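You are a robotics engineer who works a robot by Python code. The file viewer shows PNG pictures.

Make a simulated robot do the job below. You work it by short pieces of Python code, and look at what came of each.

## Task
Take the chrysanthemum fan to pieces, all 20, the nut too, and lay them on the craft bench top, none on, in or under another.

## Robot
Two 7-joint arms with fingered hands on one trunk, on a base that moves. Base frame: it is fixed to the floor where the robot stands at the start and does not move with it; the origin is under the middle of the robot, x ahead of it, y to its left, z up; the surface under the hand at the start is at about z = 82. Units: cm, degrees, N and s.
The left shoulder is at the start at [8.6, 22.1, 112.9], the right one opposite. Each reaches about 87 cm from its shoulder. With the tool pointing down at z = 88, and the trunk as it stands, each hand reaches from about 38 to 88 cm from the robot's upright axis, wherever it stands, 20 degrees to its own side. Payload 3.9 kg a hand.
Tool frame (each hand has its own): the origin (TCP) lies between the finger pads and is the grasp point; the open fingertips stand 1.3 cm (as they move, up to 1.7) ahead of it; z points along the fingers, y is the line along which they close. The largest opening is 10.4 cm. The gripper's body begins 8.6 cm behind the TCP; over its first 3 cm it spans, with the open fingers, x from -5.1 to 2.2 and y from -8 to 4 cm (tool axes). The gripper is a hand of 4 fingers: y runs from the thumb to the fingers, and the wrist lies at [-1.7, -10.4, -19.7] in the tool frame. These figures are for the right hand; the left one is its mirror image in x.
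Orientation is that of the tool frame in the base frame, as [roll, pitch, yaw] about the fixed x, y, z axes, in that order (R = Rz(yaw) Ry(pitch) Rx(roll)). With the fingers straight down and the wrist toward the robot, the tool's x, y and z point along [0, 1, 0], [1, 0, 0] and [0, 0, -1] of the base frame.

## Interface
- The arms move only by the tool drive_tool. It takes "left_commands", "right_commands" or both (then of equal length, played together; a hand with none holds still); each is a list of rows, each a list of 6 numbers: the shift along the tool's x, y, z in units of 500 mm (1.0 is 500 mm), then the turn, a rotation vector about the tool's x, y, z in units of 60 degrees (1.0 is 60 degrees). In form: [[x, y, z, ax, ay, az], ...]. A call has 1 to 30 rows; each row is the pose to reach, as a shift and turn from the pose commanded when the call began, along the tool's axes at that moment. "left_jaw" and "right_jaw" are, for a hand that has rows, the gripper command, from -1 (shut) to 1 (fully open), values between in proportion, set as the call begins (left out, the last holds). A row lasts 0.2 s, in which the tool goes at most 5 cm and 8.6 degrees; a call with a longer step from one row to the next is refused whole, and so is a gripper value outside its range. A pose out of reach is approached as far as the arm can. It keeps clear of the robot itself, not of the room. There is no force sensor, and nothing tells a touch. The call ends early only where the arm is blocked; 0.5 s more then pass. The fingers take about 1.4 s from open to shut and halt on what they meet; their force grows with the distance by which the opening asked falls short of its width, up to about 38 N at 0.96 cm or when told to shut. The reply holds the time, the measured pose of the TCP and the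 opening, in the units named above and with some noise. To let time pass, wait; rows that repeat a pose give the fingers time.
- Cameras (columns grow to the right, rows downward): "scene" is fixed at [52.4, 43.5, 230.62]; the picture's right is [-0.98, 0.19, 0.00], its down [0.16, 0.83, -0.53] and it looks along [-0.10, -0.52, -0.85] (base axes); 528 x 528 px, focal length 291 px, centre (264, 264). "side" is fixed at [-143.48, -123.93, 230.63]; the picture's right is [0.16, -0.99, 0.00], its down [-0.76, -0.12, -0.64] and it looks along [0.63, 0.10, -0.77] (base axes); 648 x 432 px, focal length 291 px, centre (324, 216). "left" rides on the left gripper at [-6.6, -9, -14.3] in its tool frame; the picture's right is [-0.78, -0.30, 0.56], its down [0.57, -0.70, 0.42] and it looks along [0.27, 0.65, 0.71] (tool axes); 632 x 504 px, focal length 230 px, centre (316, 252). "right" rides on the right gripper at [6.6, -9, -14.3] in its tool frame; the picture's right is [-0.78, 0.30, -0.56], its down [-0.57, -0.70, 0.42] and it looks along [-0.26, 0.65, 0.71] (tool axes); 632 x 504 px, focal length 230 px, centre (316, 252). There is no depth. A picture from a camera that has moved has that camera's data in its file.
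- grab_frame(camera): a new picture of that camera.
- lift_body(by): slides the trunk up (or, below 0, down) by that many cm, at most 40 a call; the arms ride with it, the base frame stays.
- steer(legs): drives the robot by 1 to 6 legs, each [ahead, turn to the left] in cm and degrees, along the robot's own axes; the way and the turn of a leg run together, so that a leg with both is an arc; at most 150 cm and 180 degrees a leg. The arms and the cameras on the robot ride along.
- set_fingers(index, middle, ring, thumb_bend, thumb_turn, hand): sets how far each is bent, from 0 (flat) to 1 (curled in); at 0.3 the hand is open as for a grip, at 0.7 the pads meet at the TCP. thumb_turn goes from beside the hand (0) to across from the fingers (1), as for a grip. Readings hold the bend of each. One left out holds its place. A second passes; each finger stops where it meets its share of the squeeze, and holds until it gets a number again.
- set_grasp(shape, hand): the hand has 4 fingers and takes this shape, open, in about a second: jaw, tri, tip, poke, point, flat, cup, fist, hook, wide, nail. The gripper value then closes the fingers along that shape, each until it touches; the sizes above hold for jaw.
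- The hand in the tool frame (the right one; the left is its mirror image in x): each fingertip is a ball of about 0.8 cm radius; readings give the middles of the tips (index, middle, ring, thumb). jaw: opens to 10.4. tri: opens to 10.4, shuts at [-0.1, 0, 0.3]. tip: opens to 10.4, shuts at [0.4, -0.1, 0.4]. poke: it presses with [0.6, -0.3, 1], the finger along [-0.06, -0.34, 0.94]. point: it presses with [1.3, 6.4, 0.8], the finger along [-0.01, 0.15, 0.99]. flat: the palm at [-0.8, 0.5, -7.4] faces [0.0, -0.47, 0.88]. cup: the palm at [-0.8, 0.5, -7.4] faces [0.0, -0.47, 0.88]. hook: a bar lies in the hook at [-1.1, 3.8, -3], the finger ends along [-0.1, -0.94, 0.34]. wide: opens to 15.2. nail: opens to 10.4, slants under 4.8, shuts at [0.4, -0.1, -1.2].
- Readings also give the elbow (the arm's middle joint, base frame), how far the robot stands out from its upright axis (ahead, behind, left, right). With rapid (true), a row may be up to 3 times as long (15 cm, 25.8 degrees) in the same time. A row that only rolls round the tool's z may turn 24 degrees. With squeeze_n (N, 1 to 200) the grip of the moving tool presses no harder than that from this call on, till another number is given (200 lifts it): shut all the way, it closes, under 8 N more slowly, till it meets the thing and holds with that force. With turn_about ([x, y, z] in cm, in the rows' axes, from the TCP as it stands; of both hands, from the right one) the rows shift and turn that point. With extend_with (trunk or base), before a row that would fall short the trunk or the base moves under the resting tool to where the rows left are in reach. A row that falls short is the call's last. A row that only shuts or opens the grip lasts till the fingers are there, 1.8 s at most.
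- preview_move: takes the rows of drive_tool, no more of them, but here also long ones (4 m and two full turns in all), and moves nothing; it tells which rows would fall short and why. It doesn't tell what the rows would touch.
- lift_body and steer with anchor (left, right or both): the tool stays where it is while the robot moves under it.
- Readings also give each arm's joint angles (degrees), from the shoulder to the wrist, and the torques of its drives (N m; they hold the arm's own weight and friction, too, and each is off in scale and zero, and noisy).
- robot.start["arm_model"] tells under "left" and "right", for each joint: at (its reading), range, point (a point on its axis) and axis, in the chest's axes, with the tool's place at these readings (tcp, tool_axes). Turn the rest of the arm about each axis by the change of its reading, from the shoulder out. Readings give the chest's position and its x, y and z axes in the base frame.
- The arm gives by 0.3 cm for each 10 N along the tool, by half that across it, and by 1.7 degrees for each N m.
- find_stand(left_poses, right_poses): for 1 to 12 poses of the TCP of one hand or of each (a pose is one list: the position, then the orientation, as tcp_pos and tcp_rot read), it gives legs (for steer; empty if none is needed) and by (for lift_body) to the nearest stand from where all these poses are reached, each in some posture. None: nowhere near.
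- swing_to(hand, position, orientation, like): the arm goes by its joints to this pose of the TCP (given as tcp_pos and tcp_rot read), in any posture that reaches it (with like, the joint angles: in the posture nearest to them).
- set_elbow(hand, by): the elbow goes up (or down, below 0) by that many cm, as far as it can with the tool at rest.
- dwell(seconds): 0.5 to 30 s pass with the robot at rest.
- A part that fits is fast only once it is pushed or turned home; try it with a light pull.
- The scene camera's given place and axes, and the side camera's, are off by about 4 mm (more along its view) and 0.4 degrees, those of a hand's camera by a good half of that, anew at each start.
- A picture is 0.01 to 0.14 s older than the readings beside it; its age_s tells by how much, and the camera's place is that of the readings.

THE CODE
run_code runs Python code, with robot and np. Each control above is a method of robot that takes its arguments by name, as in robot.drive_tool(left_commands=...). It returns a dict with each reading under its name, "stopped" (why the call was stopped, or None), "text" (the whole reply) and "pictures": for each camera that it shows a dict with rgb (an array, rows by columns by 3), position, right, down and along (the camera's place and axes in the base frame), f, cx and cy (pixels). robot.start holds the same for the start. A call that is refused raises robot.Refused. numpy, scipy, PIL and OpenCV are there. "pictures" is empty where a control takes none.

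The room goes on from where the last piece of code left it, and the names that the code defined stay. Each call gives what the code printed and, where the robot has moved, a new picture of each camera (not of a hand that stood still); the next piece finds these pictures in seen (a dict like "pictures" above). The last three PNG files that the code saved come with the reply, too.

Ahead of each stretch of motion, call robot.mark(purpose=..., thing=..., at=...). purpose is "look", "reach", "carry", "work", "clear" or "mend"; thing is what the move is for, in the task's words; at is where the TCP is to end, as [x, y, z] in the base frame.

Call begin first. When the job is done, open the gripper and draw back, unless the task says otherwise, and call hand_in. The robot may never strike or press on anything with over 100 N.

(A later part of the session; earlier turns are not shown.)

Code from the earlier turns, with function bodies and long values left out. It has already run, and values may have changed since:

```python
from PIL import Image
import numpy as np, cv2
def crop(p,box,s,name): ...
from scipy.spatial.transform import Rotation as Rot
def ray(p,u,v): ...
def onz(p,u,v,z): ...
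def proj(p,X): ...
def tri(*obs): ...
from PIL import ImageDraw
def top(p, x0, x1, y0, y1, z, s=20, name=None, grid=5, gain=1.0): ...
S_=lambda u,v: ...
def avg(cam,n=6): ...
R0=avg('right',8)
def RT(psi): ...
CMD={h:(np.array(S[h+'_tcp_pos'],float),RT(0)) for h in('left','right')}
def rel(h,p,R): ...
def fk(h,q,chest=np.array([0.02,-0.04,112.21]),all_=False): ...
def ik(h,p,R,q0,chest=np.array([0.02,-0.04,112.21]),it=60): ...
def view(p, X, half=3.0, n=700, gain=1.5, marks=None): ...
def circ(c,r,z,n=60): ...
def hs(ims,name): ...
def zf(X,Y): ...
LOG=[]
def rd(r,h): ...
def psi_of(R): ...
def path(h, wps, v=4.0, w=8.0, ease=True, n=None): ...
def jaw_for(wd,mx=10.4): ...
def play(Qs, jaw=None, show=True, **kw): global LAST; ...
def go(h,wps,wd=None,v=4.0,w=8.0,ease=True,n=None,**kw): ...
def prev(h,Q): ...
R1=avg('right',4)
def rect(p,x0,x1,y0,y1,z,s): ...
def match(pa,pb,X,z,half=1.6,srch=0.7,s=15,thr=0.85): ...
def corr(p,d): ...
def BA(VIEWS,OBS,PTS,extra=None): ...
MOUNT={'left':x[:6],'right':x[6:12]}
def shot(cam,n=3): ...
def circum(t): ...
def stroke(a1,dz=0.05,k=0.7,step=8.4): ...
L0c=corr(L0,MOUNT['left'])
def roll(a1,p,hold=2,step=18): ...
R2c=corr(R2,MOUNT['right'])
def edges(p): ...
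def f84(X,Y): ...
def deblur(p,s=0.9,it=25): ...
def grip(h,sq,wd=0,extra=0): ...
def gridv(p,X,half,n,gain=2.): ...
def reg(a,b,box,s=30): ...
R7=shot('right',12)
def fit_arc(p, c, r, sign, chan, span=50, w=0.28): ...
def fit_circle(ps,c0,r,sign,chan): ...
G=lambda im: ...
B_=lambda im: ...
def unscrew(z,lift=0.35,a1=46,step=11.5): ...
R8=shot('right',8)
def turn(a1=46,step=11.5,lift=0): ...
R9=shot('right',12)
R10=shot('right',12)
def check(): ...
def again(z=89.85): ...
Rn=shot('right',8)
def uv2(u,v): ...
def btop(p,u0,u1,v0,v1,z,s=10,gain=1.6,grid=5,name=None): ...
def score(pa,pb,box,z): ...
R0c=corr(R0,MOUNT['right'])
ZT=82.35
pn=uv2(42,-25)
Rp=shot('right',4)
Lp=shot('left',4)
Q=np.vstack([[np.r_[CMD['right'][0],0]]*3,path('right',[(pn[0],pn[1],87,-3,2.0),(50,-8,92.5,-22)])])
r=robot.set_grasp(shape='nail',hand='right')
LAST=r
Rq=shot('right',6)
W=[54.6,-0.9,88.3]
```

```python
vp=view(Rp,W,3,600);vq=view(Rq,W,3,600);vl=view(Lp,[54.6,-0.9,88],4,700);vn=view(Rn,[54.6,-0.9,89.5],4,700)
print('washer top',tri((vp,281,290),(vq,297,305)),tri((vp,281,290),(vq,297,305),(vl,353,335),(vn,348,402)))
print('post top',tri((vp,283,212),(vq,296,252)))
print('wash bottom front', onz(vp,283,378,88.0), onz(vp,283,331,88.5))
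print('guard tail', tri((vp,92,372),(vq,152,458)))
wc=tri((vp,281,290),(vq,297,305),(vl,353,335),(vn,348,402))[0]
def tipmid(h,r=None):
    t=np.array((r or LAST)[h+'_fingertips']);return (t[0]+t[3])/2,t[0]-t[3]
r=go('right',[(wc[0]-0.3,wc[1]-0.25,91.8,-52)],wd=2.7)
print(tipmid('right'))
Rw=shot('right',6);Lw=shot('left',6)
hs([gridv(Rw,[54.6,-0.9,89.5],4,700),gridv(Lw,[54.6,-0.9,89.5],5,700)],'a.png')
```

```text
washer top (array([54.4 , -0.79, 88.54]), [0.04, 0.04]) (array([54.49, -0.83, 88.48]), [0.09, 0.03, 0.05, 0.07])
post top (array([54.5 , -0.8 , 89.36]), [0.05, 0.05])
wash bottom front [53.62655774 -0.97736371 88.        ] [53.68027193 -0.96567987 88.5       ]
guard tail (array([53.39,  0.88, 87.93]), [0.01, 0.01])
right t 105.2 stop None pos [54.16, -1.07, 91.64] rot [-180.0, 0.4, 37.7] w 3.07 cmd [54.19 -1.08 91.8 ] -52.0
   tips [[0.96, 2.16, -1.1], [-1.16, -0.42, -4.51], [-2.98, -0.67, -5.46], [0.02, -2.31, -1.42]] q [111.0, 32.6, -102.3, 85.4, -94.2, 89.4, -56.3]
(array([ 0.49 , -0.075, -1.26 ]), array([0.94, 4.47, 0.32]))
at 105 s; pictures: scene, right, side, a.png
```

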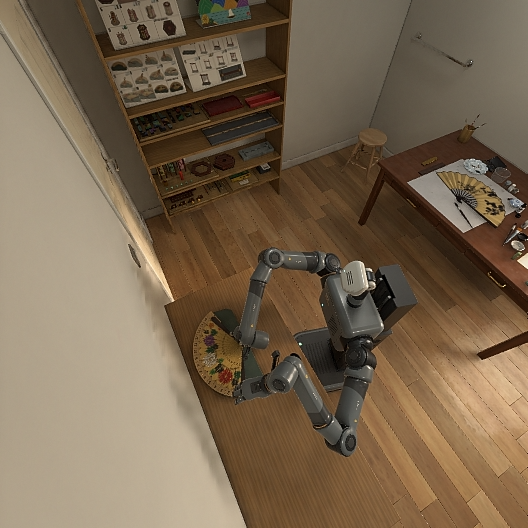

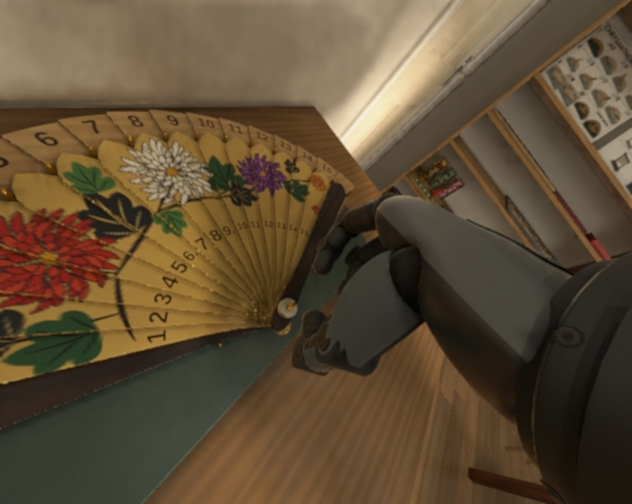

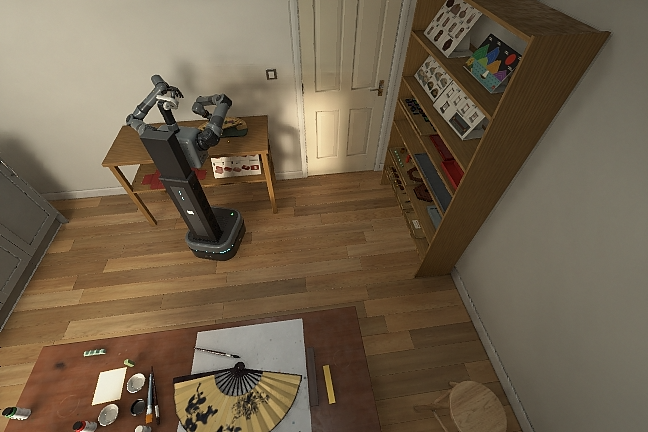

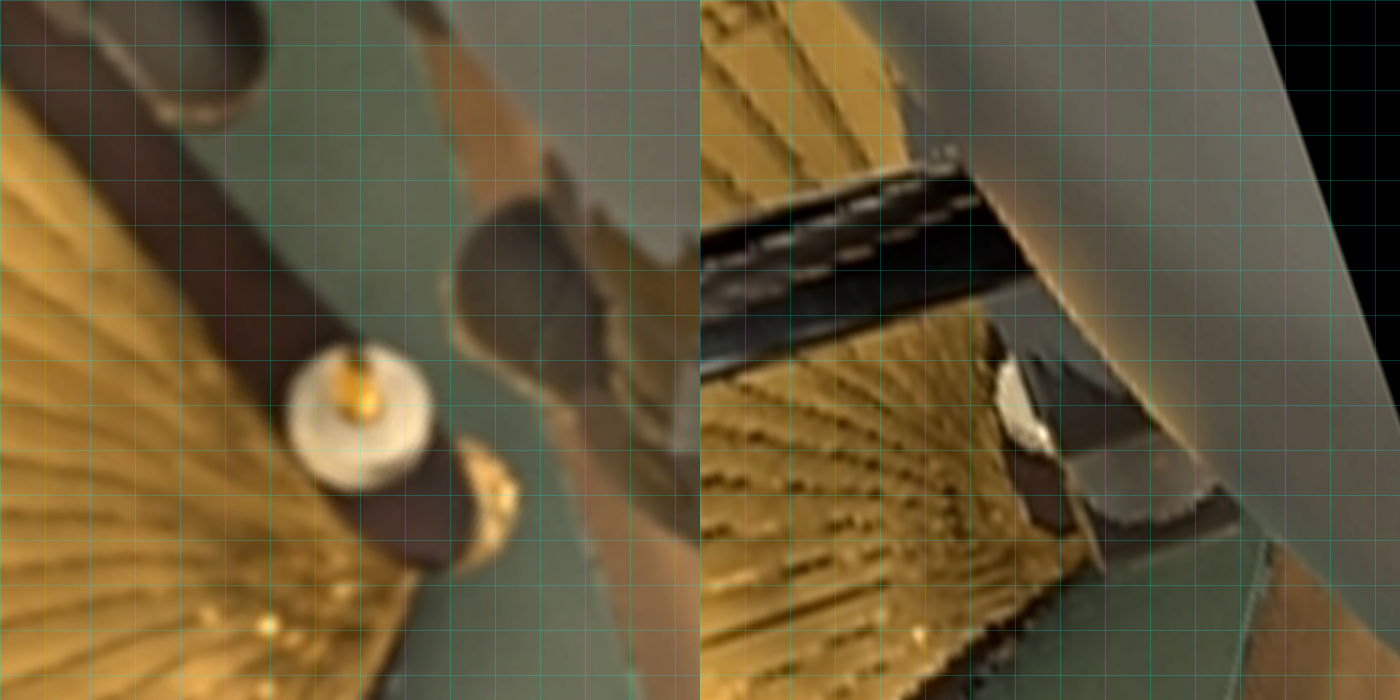

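```python
CAMT={'right':np.array([6.6,-9,-14.3]),'left':np.array([-6.6,-9,-14.3])}
def tcp_of(r,h): return np.array(r[h+'_tcp_pos']),Rot.from_euler('xyz',r[h+'_tcp_rot'],degrees=True)
def tips_w(r,h):
    p,R=tcp_of(r,h);return p+R.apply(np.array(r[h+'_fingertips']))
def ballmarks(p,T,rad=0.8):
    out=[]
    for c in T:
        d=c-p['position'];d/=np.linalg.norm(d);a=np.cross(d,[0,0,1]);a/=np.linalg.norm(a);b=np.cross(d,a)
        t=np.linspace(0,2*np.pi,40);out.append(c+rad*(np.outer(np.cos(t),a)+np.outer(np.sin(t),b)));out.append(c-[0,0,rad])
    return out
T=tips_w(LAST,'right');print(T.round(2))
Rw=shot('right',12)
hs([view(deblur(Rw,0.8,12),T[[0,3]].mean(0),4,900,gain=2.2,marks=ballmarks(Rw,T[[0,3]])),view(Lw,T[[0,3]].mean(0),6,900,gain=2.2,marks=ballmarks(Lw,T[[0,3]]))],'a.png')
```

```text
[[56.25 -2.19 92.73]
 [53.01 -1.43 96.16]
 [51.42 -2.34 97.12]
 [52.77  0.78 93.06]]
at 105 s; pictures: a.png
```

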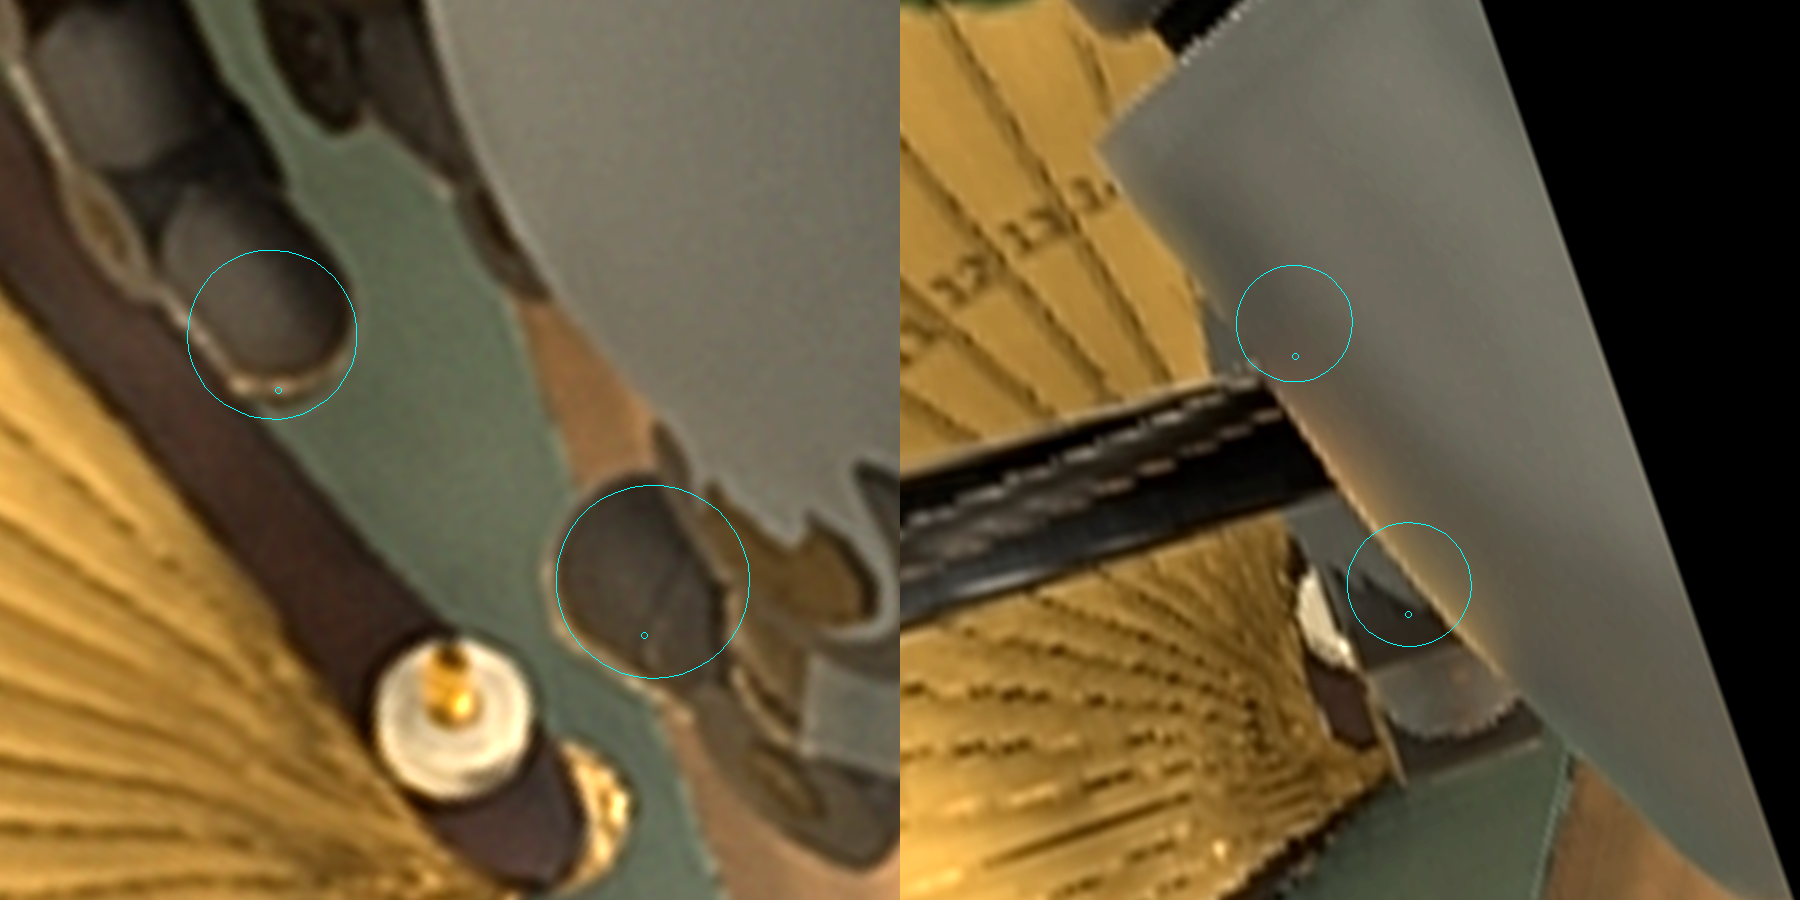

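```python
vv=view(Rw,T[[0,3]].mean(0),4,900)
w2=onz(vv,453,708,88.5);print(w2)
wc2=(w2+wc)/2
def tcp_for(h,mid,psi,off=(0.45,-0.08)):
    o=np.array([off[0]*(1 if h=='right' else -1),off[1],0]);return np.r_[mid[:2],0]-RT(psi).apply(o)
g=tcp_for('right',wc2,-52)
r=go('right',[(g[0],g[1],89,-52,2.0),(g[0],g[1],87.55,-52,0.7)])
print(r['right_joint torques'],LOG[-2]['right_joint torques'])
Rw2=shot('right',6);T=tips_w(LAST,'right');print(T.round(2))
hs([view(Rw2,[54.5,-0.8,88.5],3.5,800,gain=2.2,marks=ballmarks(Rw2,T[[0,3]]))],'a.png')
```

```text
[54.47837278 -0.75020087 88.5       ]
right t 106.7 stop None pos [54.18, -1.07, 87.56] rot [-180.0, 0.1, 38.0] w 2.73 cmd [54.18 -1.13 87.55] -52.0
   tips [[0.91, 2.07, -1.24], [-1.11, -0.36, -4.68], [-2.98, -0.67, -5.46], [0.09, -2.18, -1.28]] q [107.5, 30.0, -104.2, 84.7, -96.9, 86.6, -53.6]
[14.78, 7.06, 6.86, -3.59, 0.37, 0.47, 0.04] [15.16, 8.17, 7.15, -3.3, 0.28, 0.47, 0.13]
[[56.17 -2.14 88.8 ]
 [53.09 -1.46 92.24]
 [51.43 -2.37 93.03]
 [52.91  0.7  88.84]]
at 107 s; pictures: scene, right, side, a.png
```

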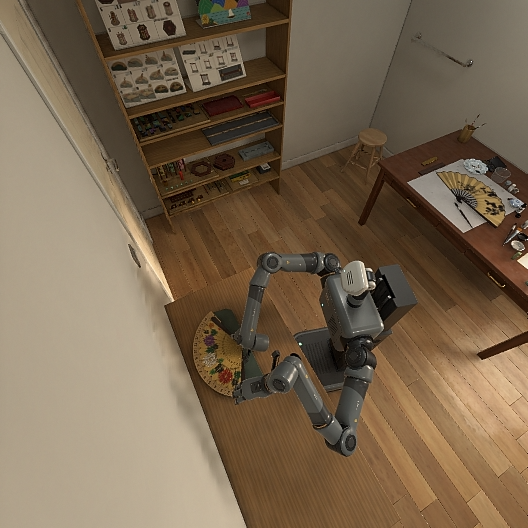

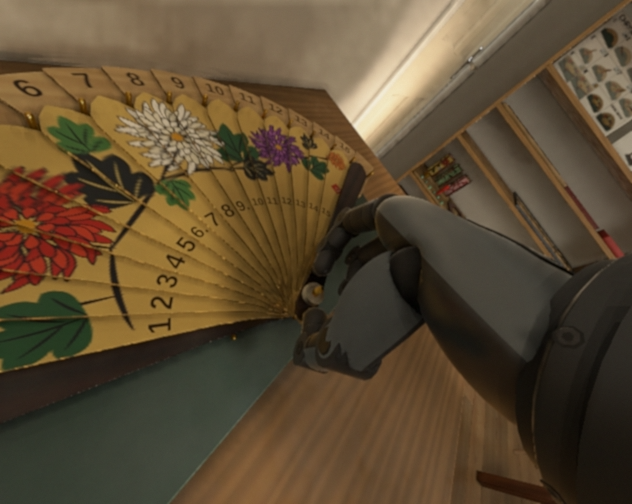

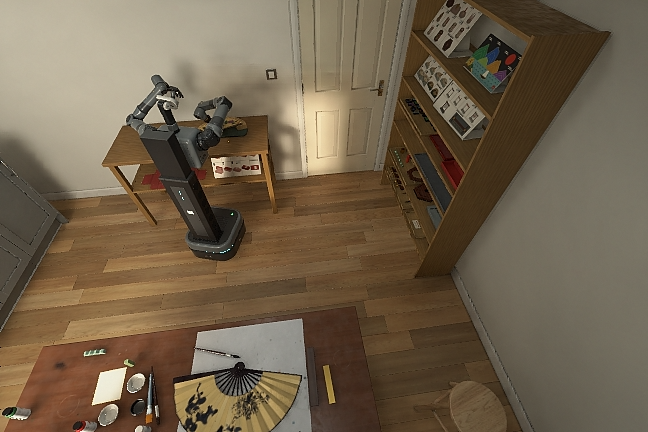

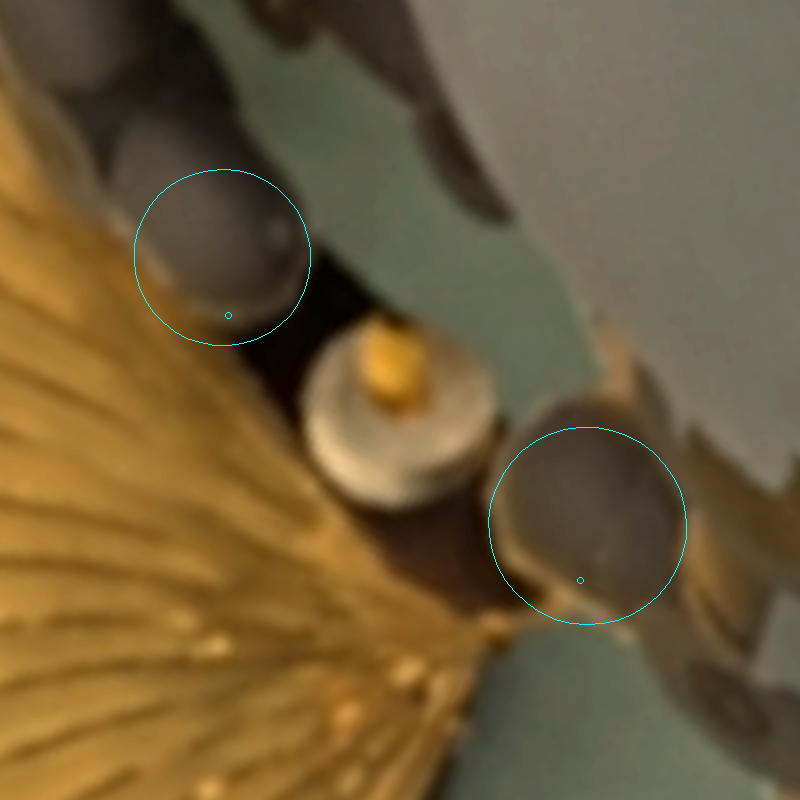

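```python
q=np.r_[g[0],g[1],87.42,-52]
r=play({'right':np.array([q,q])},{'right':-1.0},squeeze_n=5)
print(r['right_joint torques'])
Rw3=shot('right',6);T=tips_w(LAST,'right');print(T.round(2))
hs([view(Rw3,[54.5,-0.8,88.5],3.5,800,gain=2.2,marks=ballmarks(Rw3,T[[0,3]]))],'a.png')
```

```text
right t 107.5 stop None pos [54.19, -1.11, 87.41] rot [-180.0, 0.1, 38.0] w 1.34 cmd [54.18 -1.13 87.42] -52.0
   tips [[0.78, 1.08, -1.28], [-1.11, -0.36, -4.68], [-2.98, -0.67, -5.46], [0.13, -1.6, -1.36]] q [107.4, 30.1, -104.3, 84.7, -97.0, 86.5, -53.6]
[15.22, 7.26, 6.9, -3.34, 0.63, 0.48, 0.05]
[[55.47 -1.48 88.69]
 [53.1  -1.5  92.09]
 [51.44 -2.41 92.88]
 [53.31  0.23 88.77]]
at 108 s; pictures: scene, right, side, a.png
```

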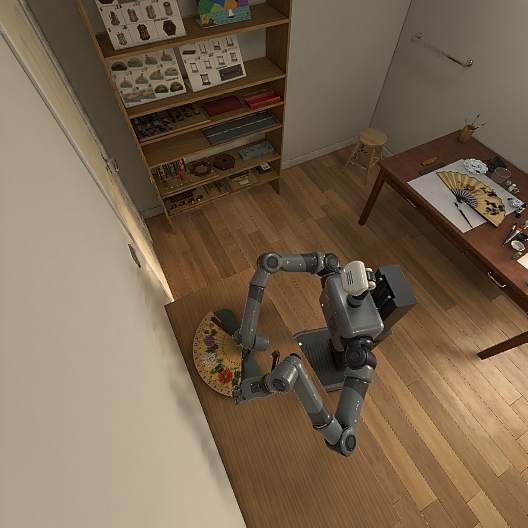

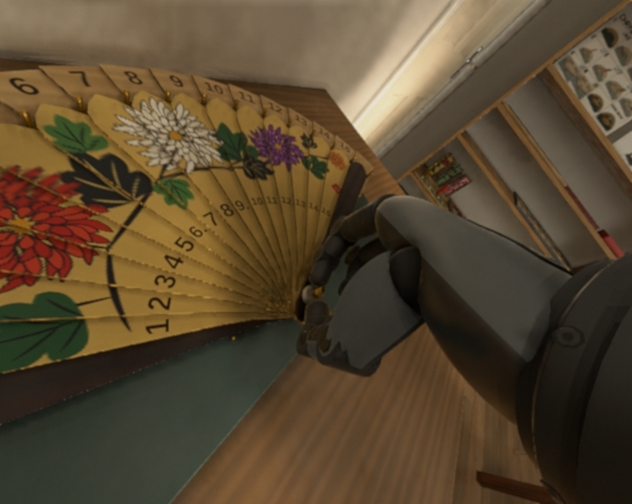

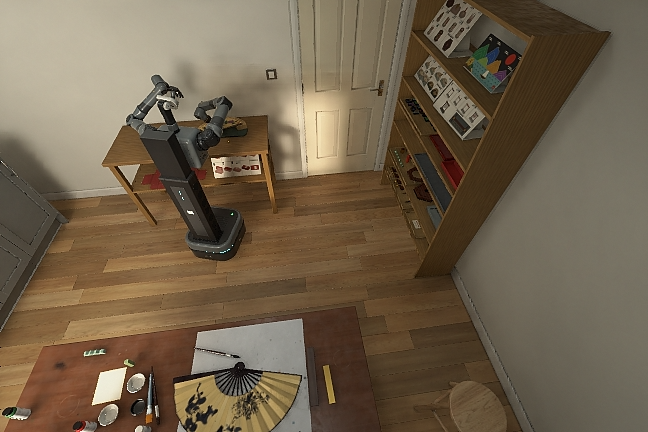

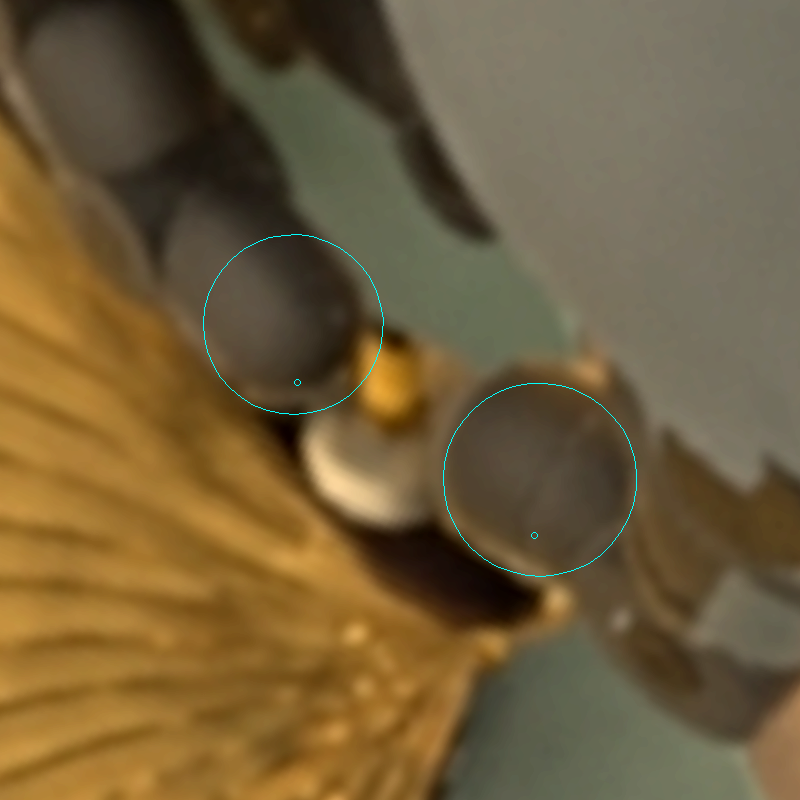

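```python
pw=uv2(42,-18.5)
robot.mark(purpose='carry',thing='washer',at=[float(pw[0]),float(pw[1]),ZT-0.45])
g2=g[:2]+RT(-52).apply([0,0.1,0])[:2]
Q=np.array([[g2[0],g2[1],87.42+d,-52] for d in(0.3,0.9,1.7,2.5,3.2)])
r=play({'right':Q})
Rw4=shot('right',6);T=tips_w(LAST,'right')
hs([view(Rw4,[54.5,-0.8,90],4,800,gain=2.2)],'a.png')
```

```text
right t 109.0 stop None pos [54.14, -1.19, 90.73] rot [-180.0, 0.1, 38.0] w 0.88 cmd [54.24 -1.21 90.62] -52.0
   tips [[0.79, 0.92, -1.16], [-1.02, -0.31, -5.61], [-3.02, -0.62, -6.21], [0.13, -1.6, -1.36]] q [110.0, 32.4, -102.7, 85.7, -95.2, 88.7, -55.6]
at 109 s; pictures: scene, right, side, a.png
```

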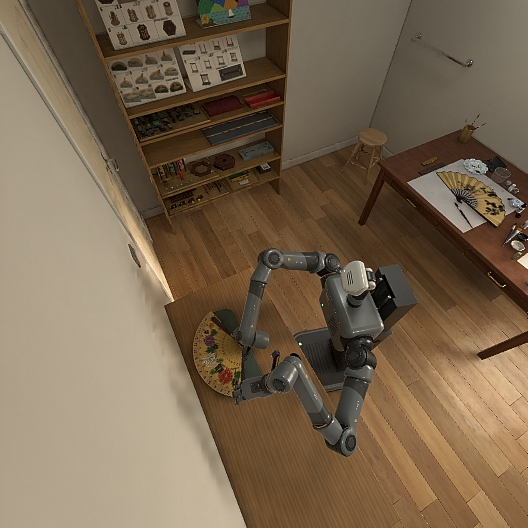

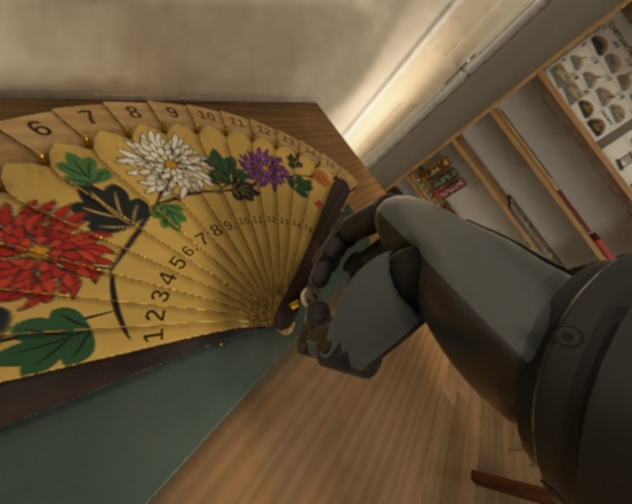

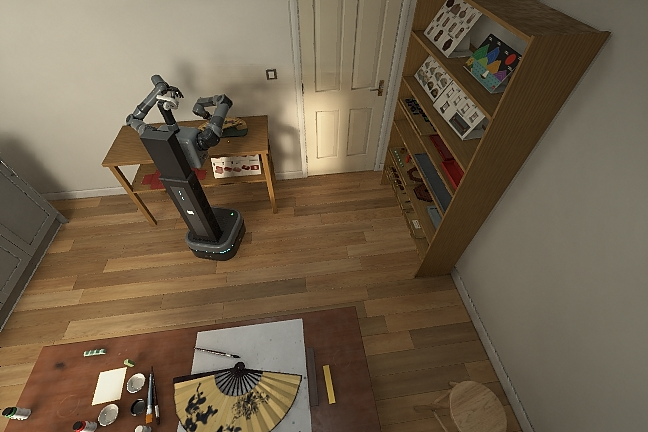

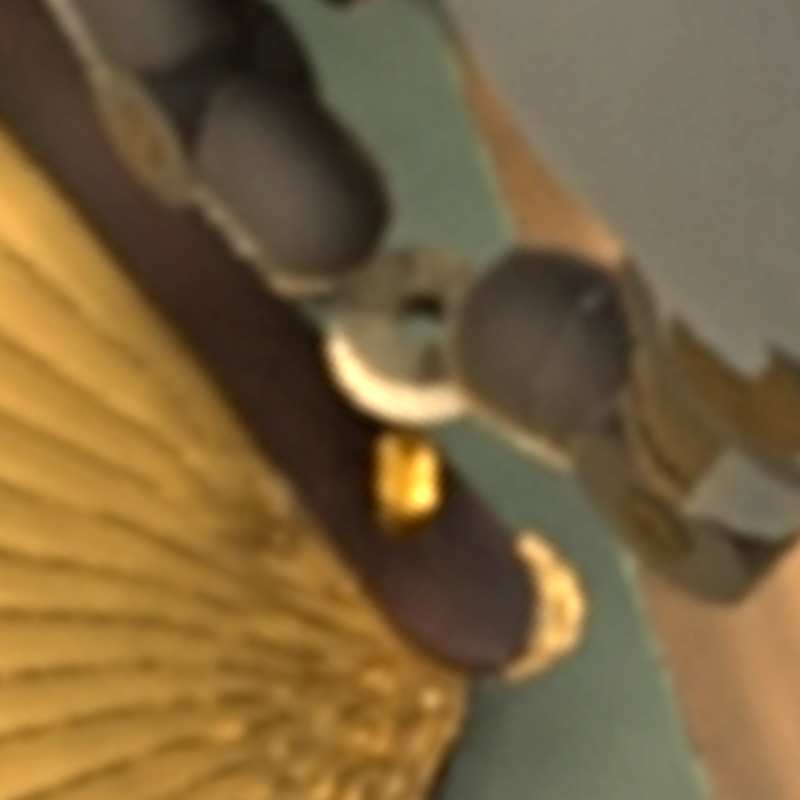

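```python
Q=path('right',[(50.5,-3.2,89.8,-30),(pw[0]+.2,pw[1]+.1,85,-3),(pw[0],pw[1],ZT-0.5,0,1.1)])
print(prev('right',Q))
r=play({'right':Q})
print(r['right_joint torques'])
Rw5=shot('right',4)
hs([view(Rw5,[pw[0],pw[1],82.6],4,800,gain=2.2)],'a.png')
Lf=shot('left',6)
top(Lf,50,82,-24,23,zf,28,'b.png',gain=1.6)
```

```text
every row is in reach
right fingertips at the last pose, as now bent (base frame): [[46.4, -4.6, 83.0], [45.2, -6.5, 87.4], [44.9, -8.4, 88.0], [43.9, -5.3, 83.1]]
right t 111.9 stop None pos [45.48, -5.52, 81.98] rot [179.9, 0.1, 90.0] w 0.88 cmd [45.57 -5.41 81.85] -0.0
   tips [[0.79, 0.92, -1.16], [-1.12, -0.32, -5.5], [-3.05, -0.48, -6.35], [0.13, -1.6, -1.36]] q [106.1, 51.0, -111.7, 122.0, -127.3, 59.7, -71.4]
[12.19, 4.48, 6.55, -1.94, 0.19, 0.45, 0.11]
at 112 s; pictures: scene, right, side, a.png, b.png
```

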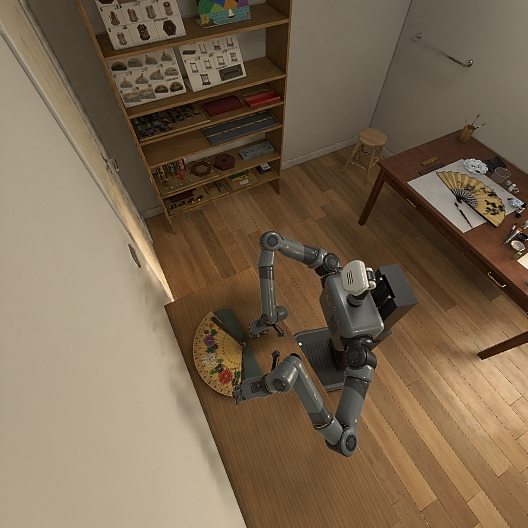

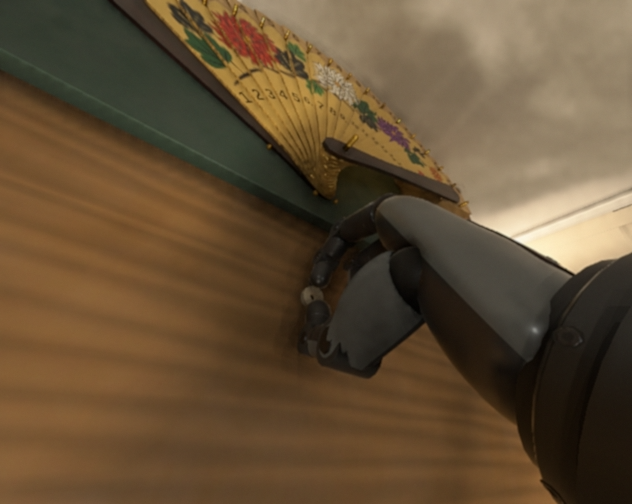

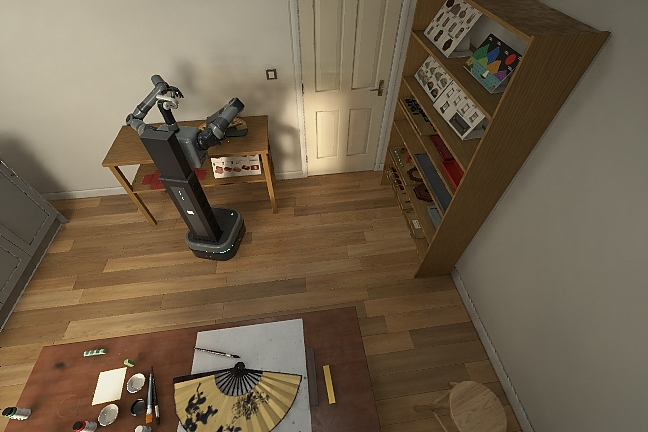

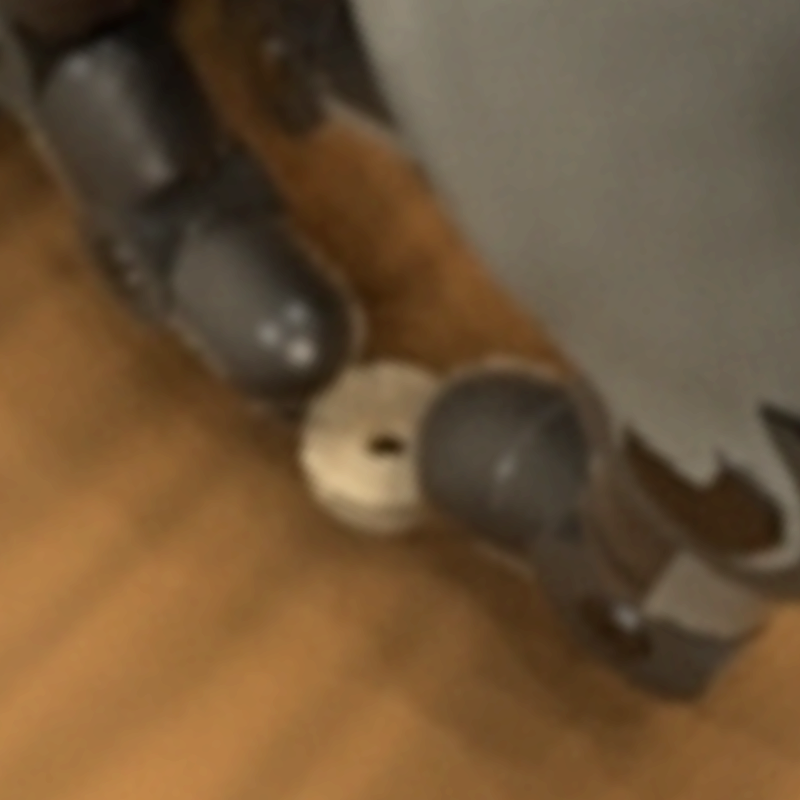

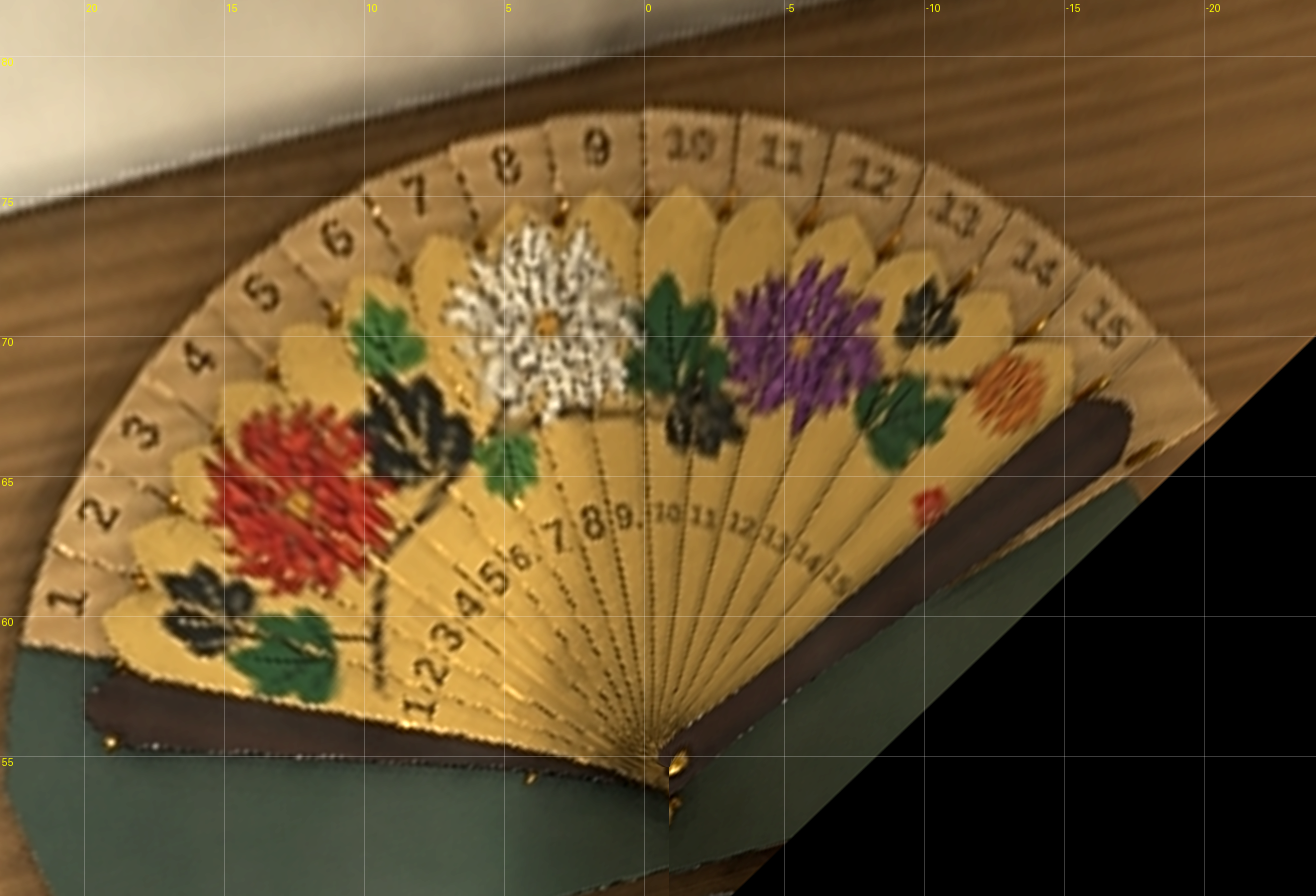

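```python
def dirv(a): a=np.radians(a);return np.array([np.cos(a),np.sin(a)])
def strip(p,c,th,z,r0=-3.5,r1=23,hw=3.5,s=60,gain=1.9,grid=True):
    # picture along a stick: right = outward, up = anticlockwise side
    e=dirv(th);n=dirv(th+90)
    Rr,Tt=np.meshgrid(r0+(np.arange(int((r1-r0)*s))+.5)/s,hw-(np.arange(int(2*hw*s))+.5)/s)
    pts=np.stack([c[0]+Rr*e[0]+Tt*n[0],c[1]+Rr*e[1]+Tt*n[1],np.full_like(Rr,z)],-1)
    uv=proj(p,pts).astype(np.float32)-.5
    im=Image.fromarray(np.clip(cv2.remap(p['rgb'],uv[...,0],uv[...,1],cv2.INTER_CUBIC)*gain,0,255).astype(np.uint8))
    if grid:
        d=ImageDraw.Draw(im,'RGBA')
        for r_ in np.arange(np.ceil(r0/2)*2,r1,2): d.line([((r_-r0)*s,0),((r_-r0)*s,2*hw*s)],fill=(0,255,255,70));d.text(((r_-r0)*s+2,2),f'{r_:g}',fill=(255,255,255,255))
        for t in np.arange(-int(hw),hw+.01,1): d.line([(0,(hw-t)*s),(im.width,(hw-t)*s)],fill=(0,255,255,130 if t==0 else 60))
    return im
def vs(ims,name):
    c=Image.new('RGB',(max(i.width for i in ims),sum(i.height for i in ims)));y=0
    for i in ims:c.paste(i,(0,y));y+=i.height
    c.save(name)
C=np.array([54.5,-0.83])
vs([strip(p,C,-51.7,87.98) for p in(Rw4,Lf,Rq,R10)],'a.png')
```

```text
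at 112 s; pictures: a.png
```

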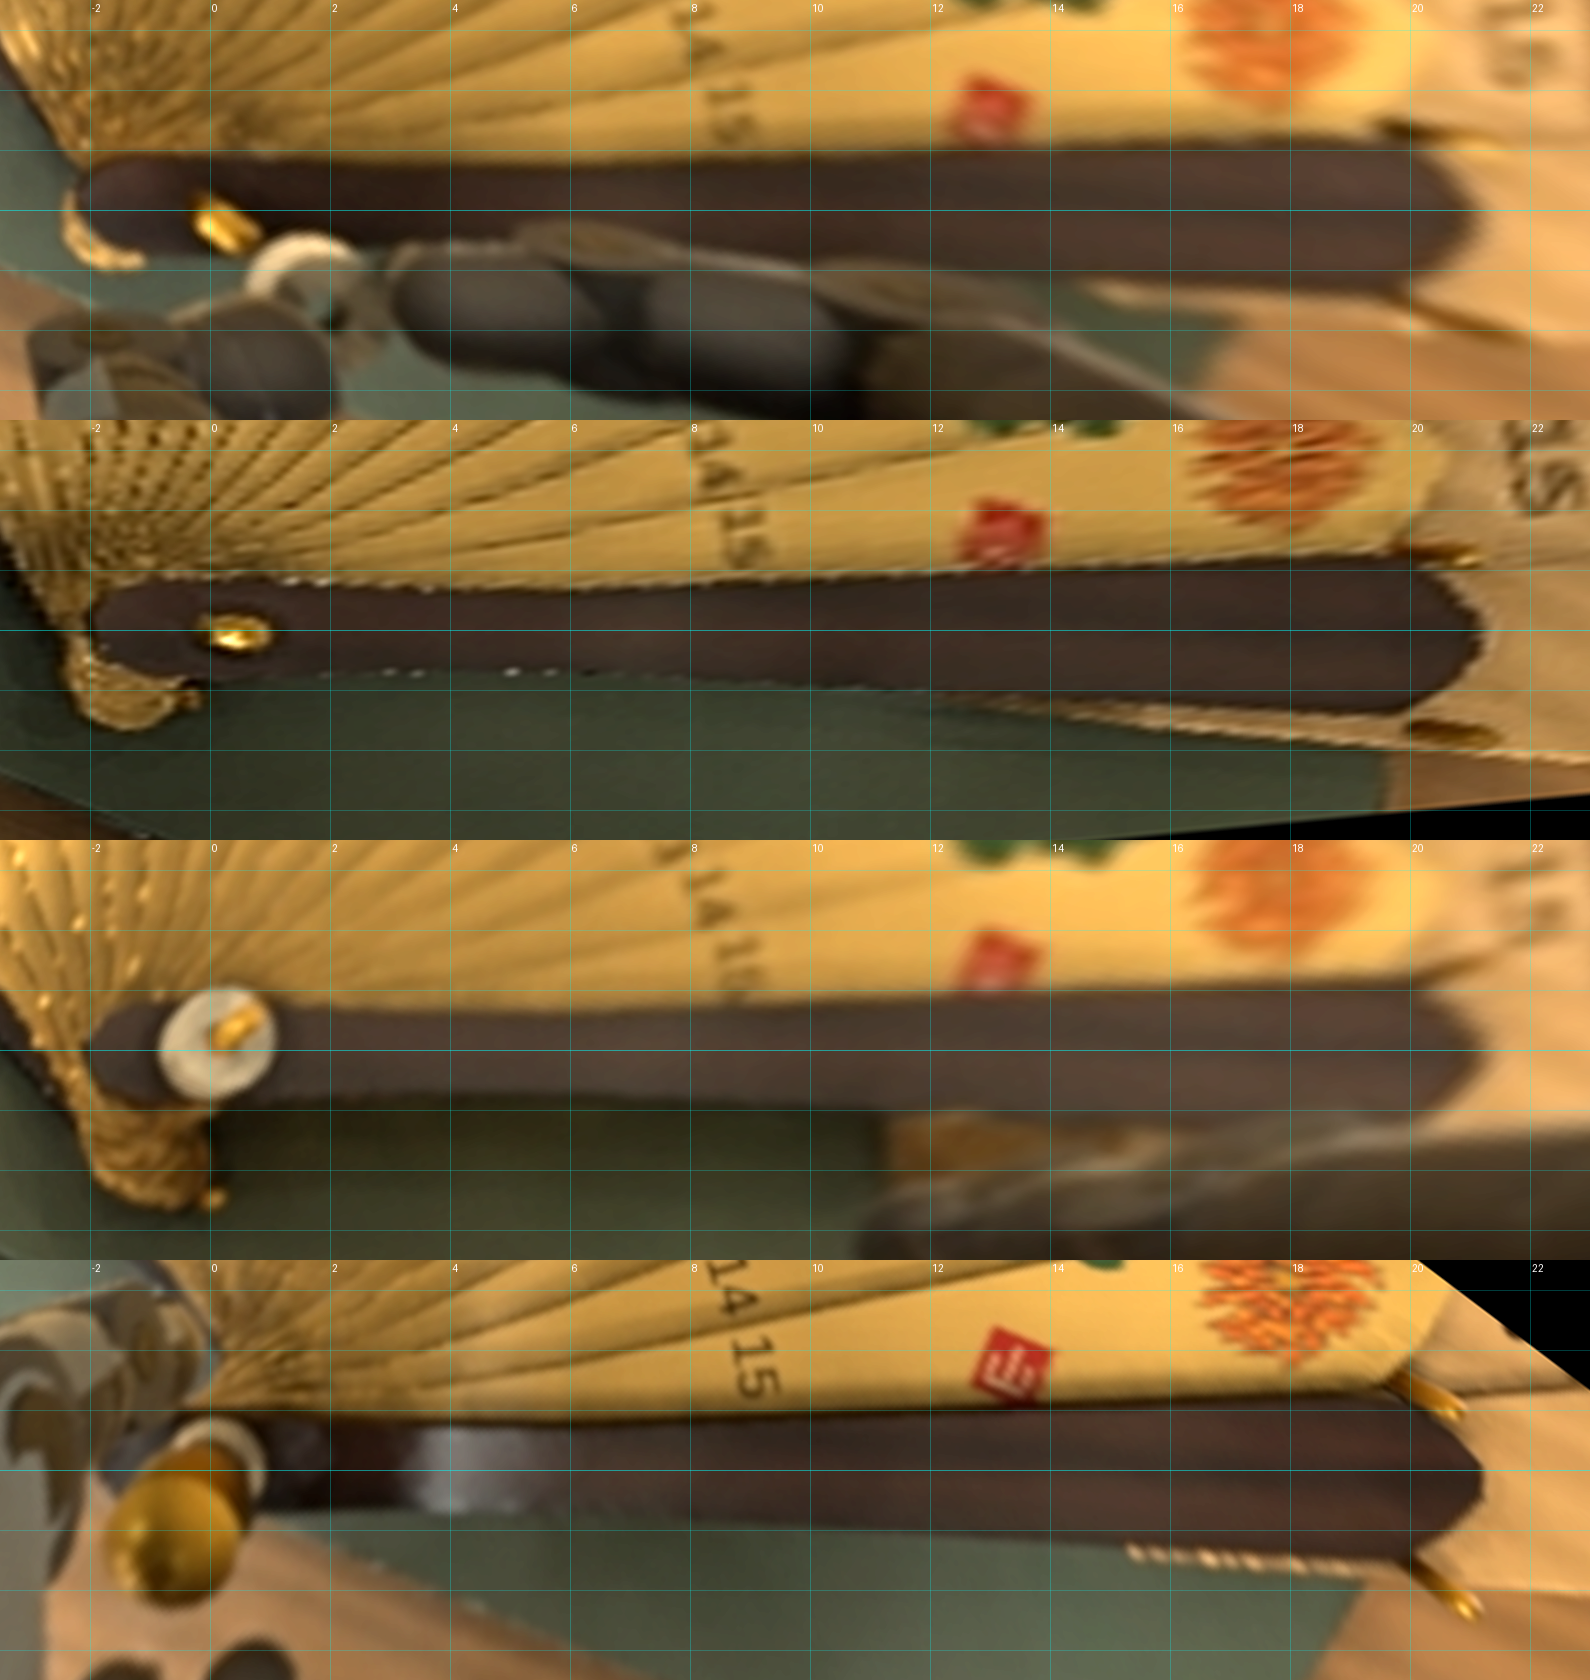

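```python
rs=np.array([-2,-1,0,2,4,6,8,10,12,14,16,18,19.5,20.5,21.1]);ws=np.array([.6,1.55,1.65,1.55,1.4,1.4,1.55,1.8,2,2.25,2.45,2.6,2.6,1.6,.3])
xx=np.linspace(-2,21.1,500);ww=np.interp(xx,rs,ws);print('com',(xx*ww).sum()/ww.sum())
th=-51.9;psi=th+83
mid=C+10.6*dirv(th);g=tcp_for('right',mid,psi,(0.47,-0.1))
robot.mark(purpose='clear',thing='washer',at=[float(pw[0]),float(pw[1]),86])
q0=np.r_[CMD['right'][0],0]
r=play({'right':np.array([q0+[0,0,.1,0],q0+[0,0,.15,0],q0+[0,0,.8,0]])},{'right':jaw_for(2.9)})
robot.mark(purpose='reach',thing='top guard',at=[float(g[0]),float(g[1]),87.3])
Q=path('right',[(46.5,-5.6,87,3),(53,-7.5,91,15),(g[0],g[1],89.3,psi)])
print(prev('right',Q))
r=play({'right':Q})
Rh=shot('right',6);Lh=shot('left',4);T=tips_w(LAST,'right');print(T.round(2),mid)
vs([strip(Rh,C,th,87.98),strip(Lh,C,th,87.98)],'a.png')
hs([view(Rh,np.r_[mid,89],4,800,gain=2.2,marks=ballmarks(Rh,T[[0,3]])),view(Lh,np.r_[mid,89],6,800,gain=2.2)],'b.png')
```

```text
com 10.75764914970183
right t 113.0 stop None pos [45.51, -5.43, 82.6] rot [179.8, 0.1, 90.0] w 2.9 cmd [45.57 -5.41 82.65] -0.0
   tips [[0.92, 2.09, -1.14], [-1.1, -0.3, -4.67], [-2.94, -0.72, -5.49], [0.07, -2.27, -1.25]] q [106.8, 51.6, -111.4, 122.3, -126.3, 59.8, -72.2]
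every row is in reach
right fingertips at the last pose, as now bent (base frame): [[62.7, -7.6, 90.5], [61.7, -10.6, 94.0], [62.3, -12.4, 94.8], [59.3, -10.6, 90.6]]
right t 115.0 stop None pos [61.28, -9.42, 89.36] rot [180.0, 0.0, 121.1] w 2.91 cmd [61.37 -9.52 89.3 ] 31.1
   tips [[0.92, 2.09, -1.14], [-1.13, -0.29, -4.65], [-3.02, -0.74, -5.38], [0.07, -2.27, -1.25]] q [100.1, 62.9, -109.0, 91.1, -79.6, 30.3, -164.6]
[[ 62.59  -7.55  90.5 ]
 [ 61.62 -10.54  94.01]
 [ 62.21 -12.39  94.74]
 [ 59.3  -10.53  90.61]] [61.04058028 -9.17151123]
at 115 s; pictures: scene, right, side, a.png, b.png
```

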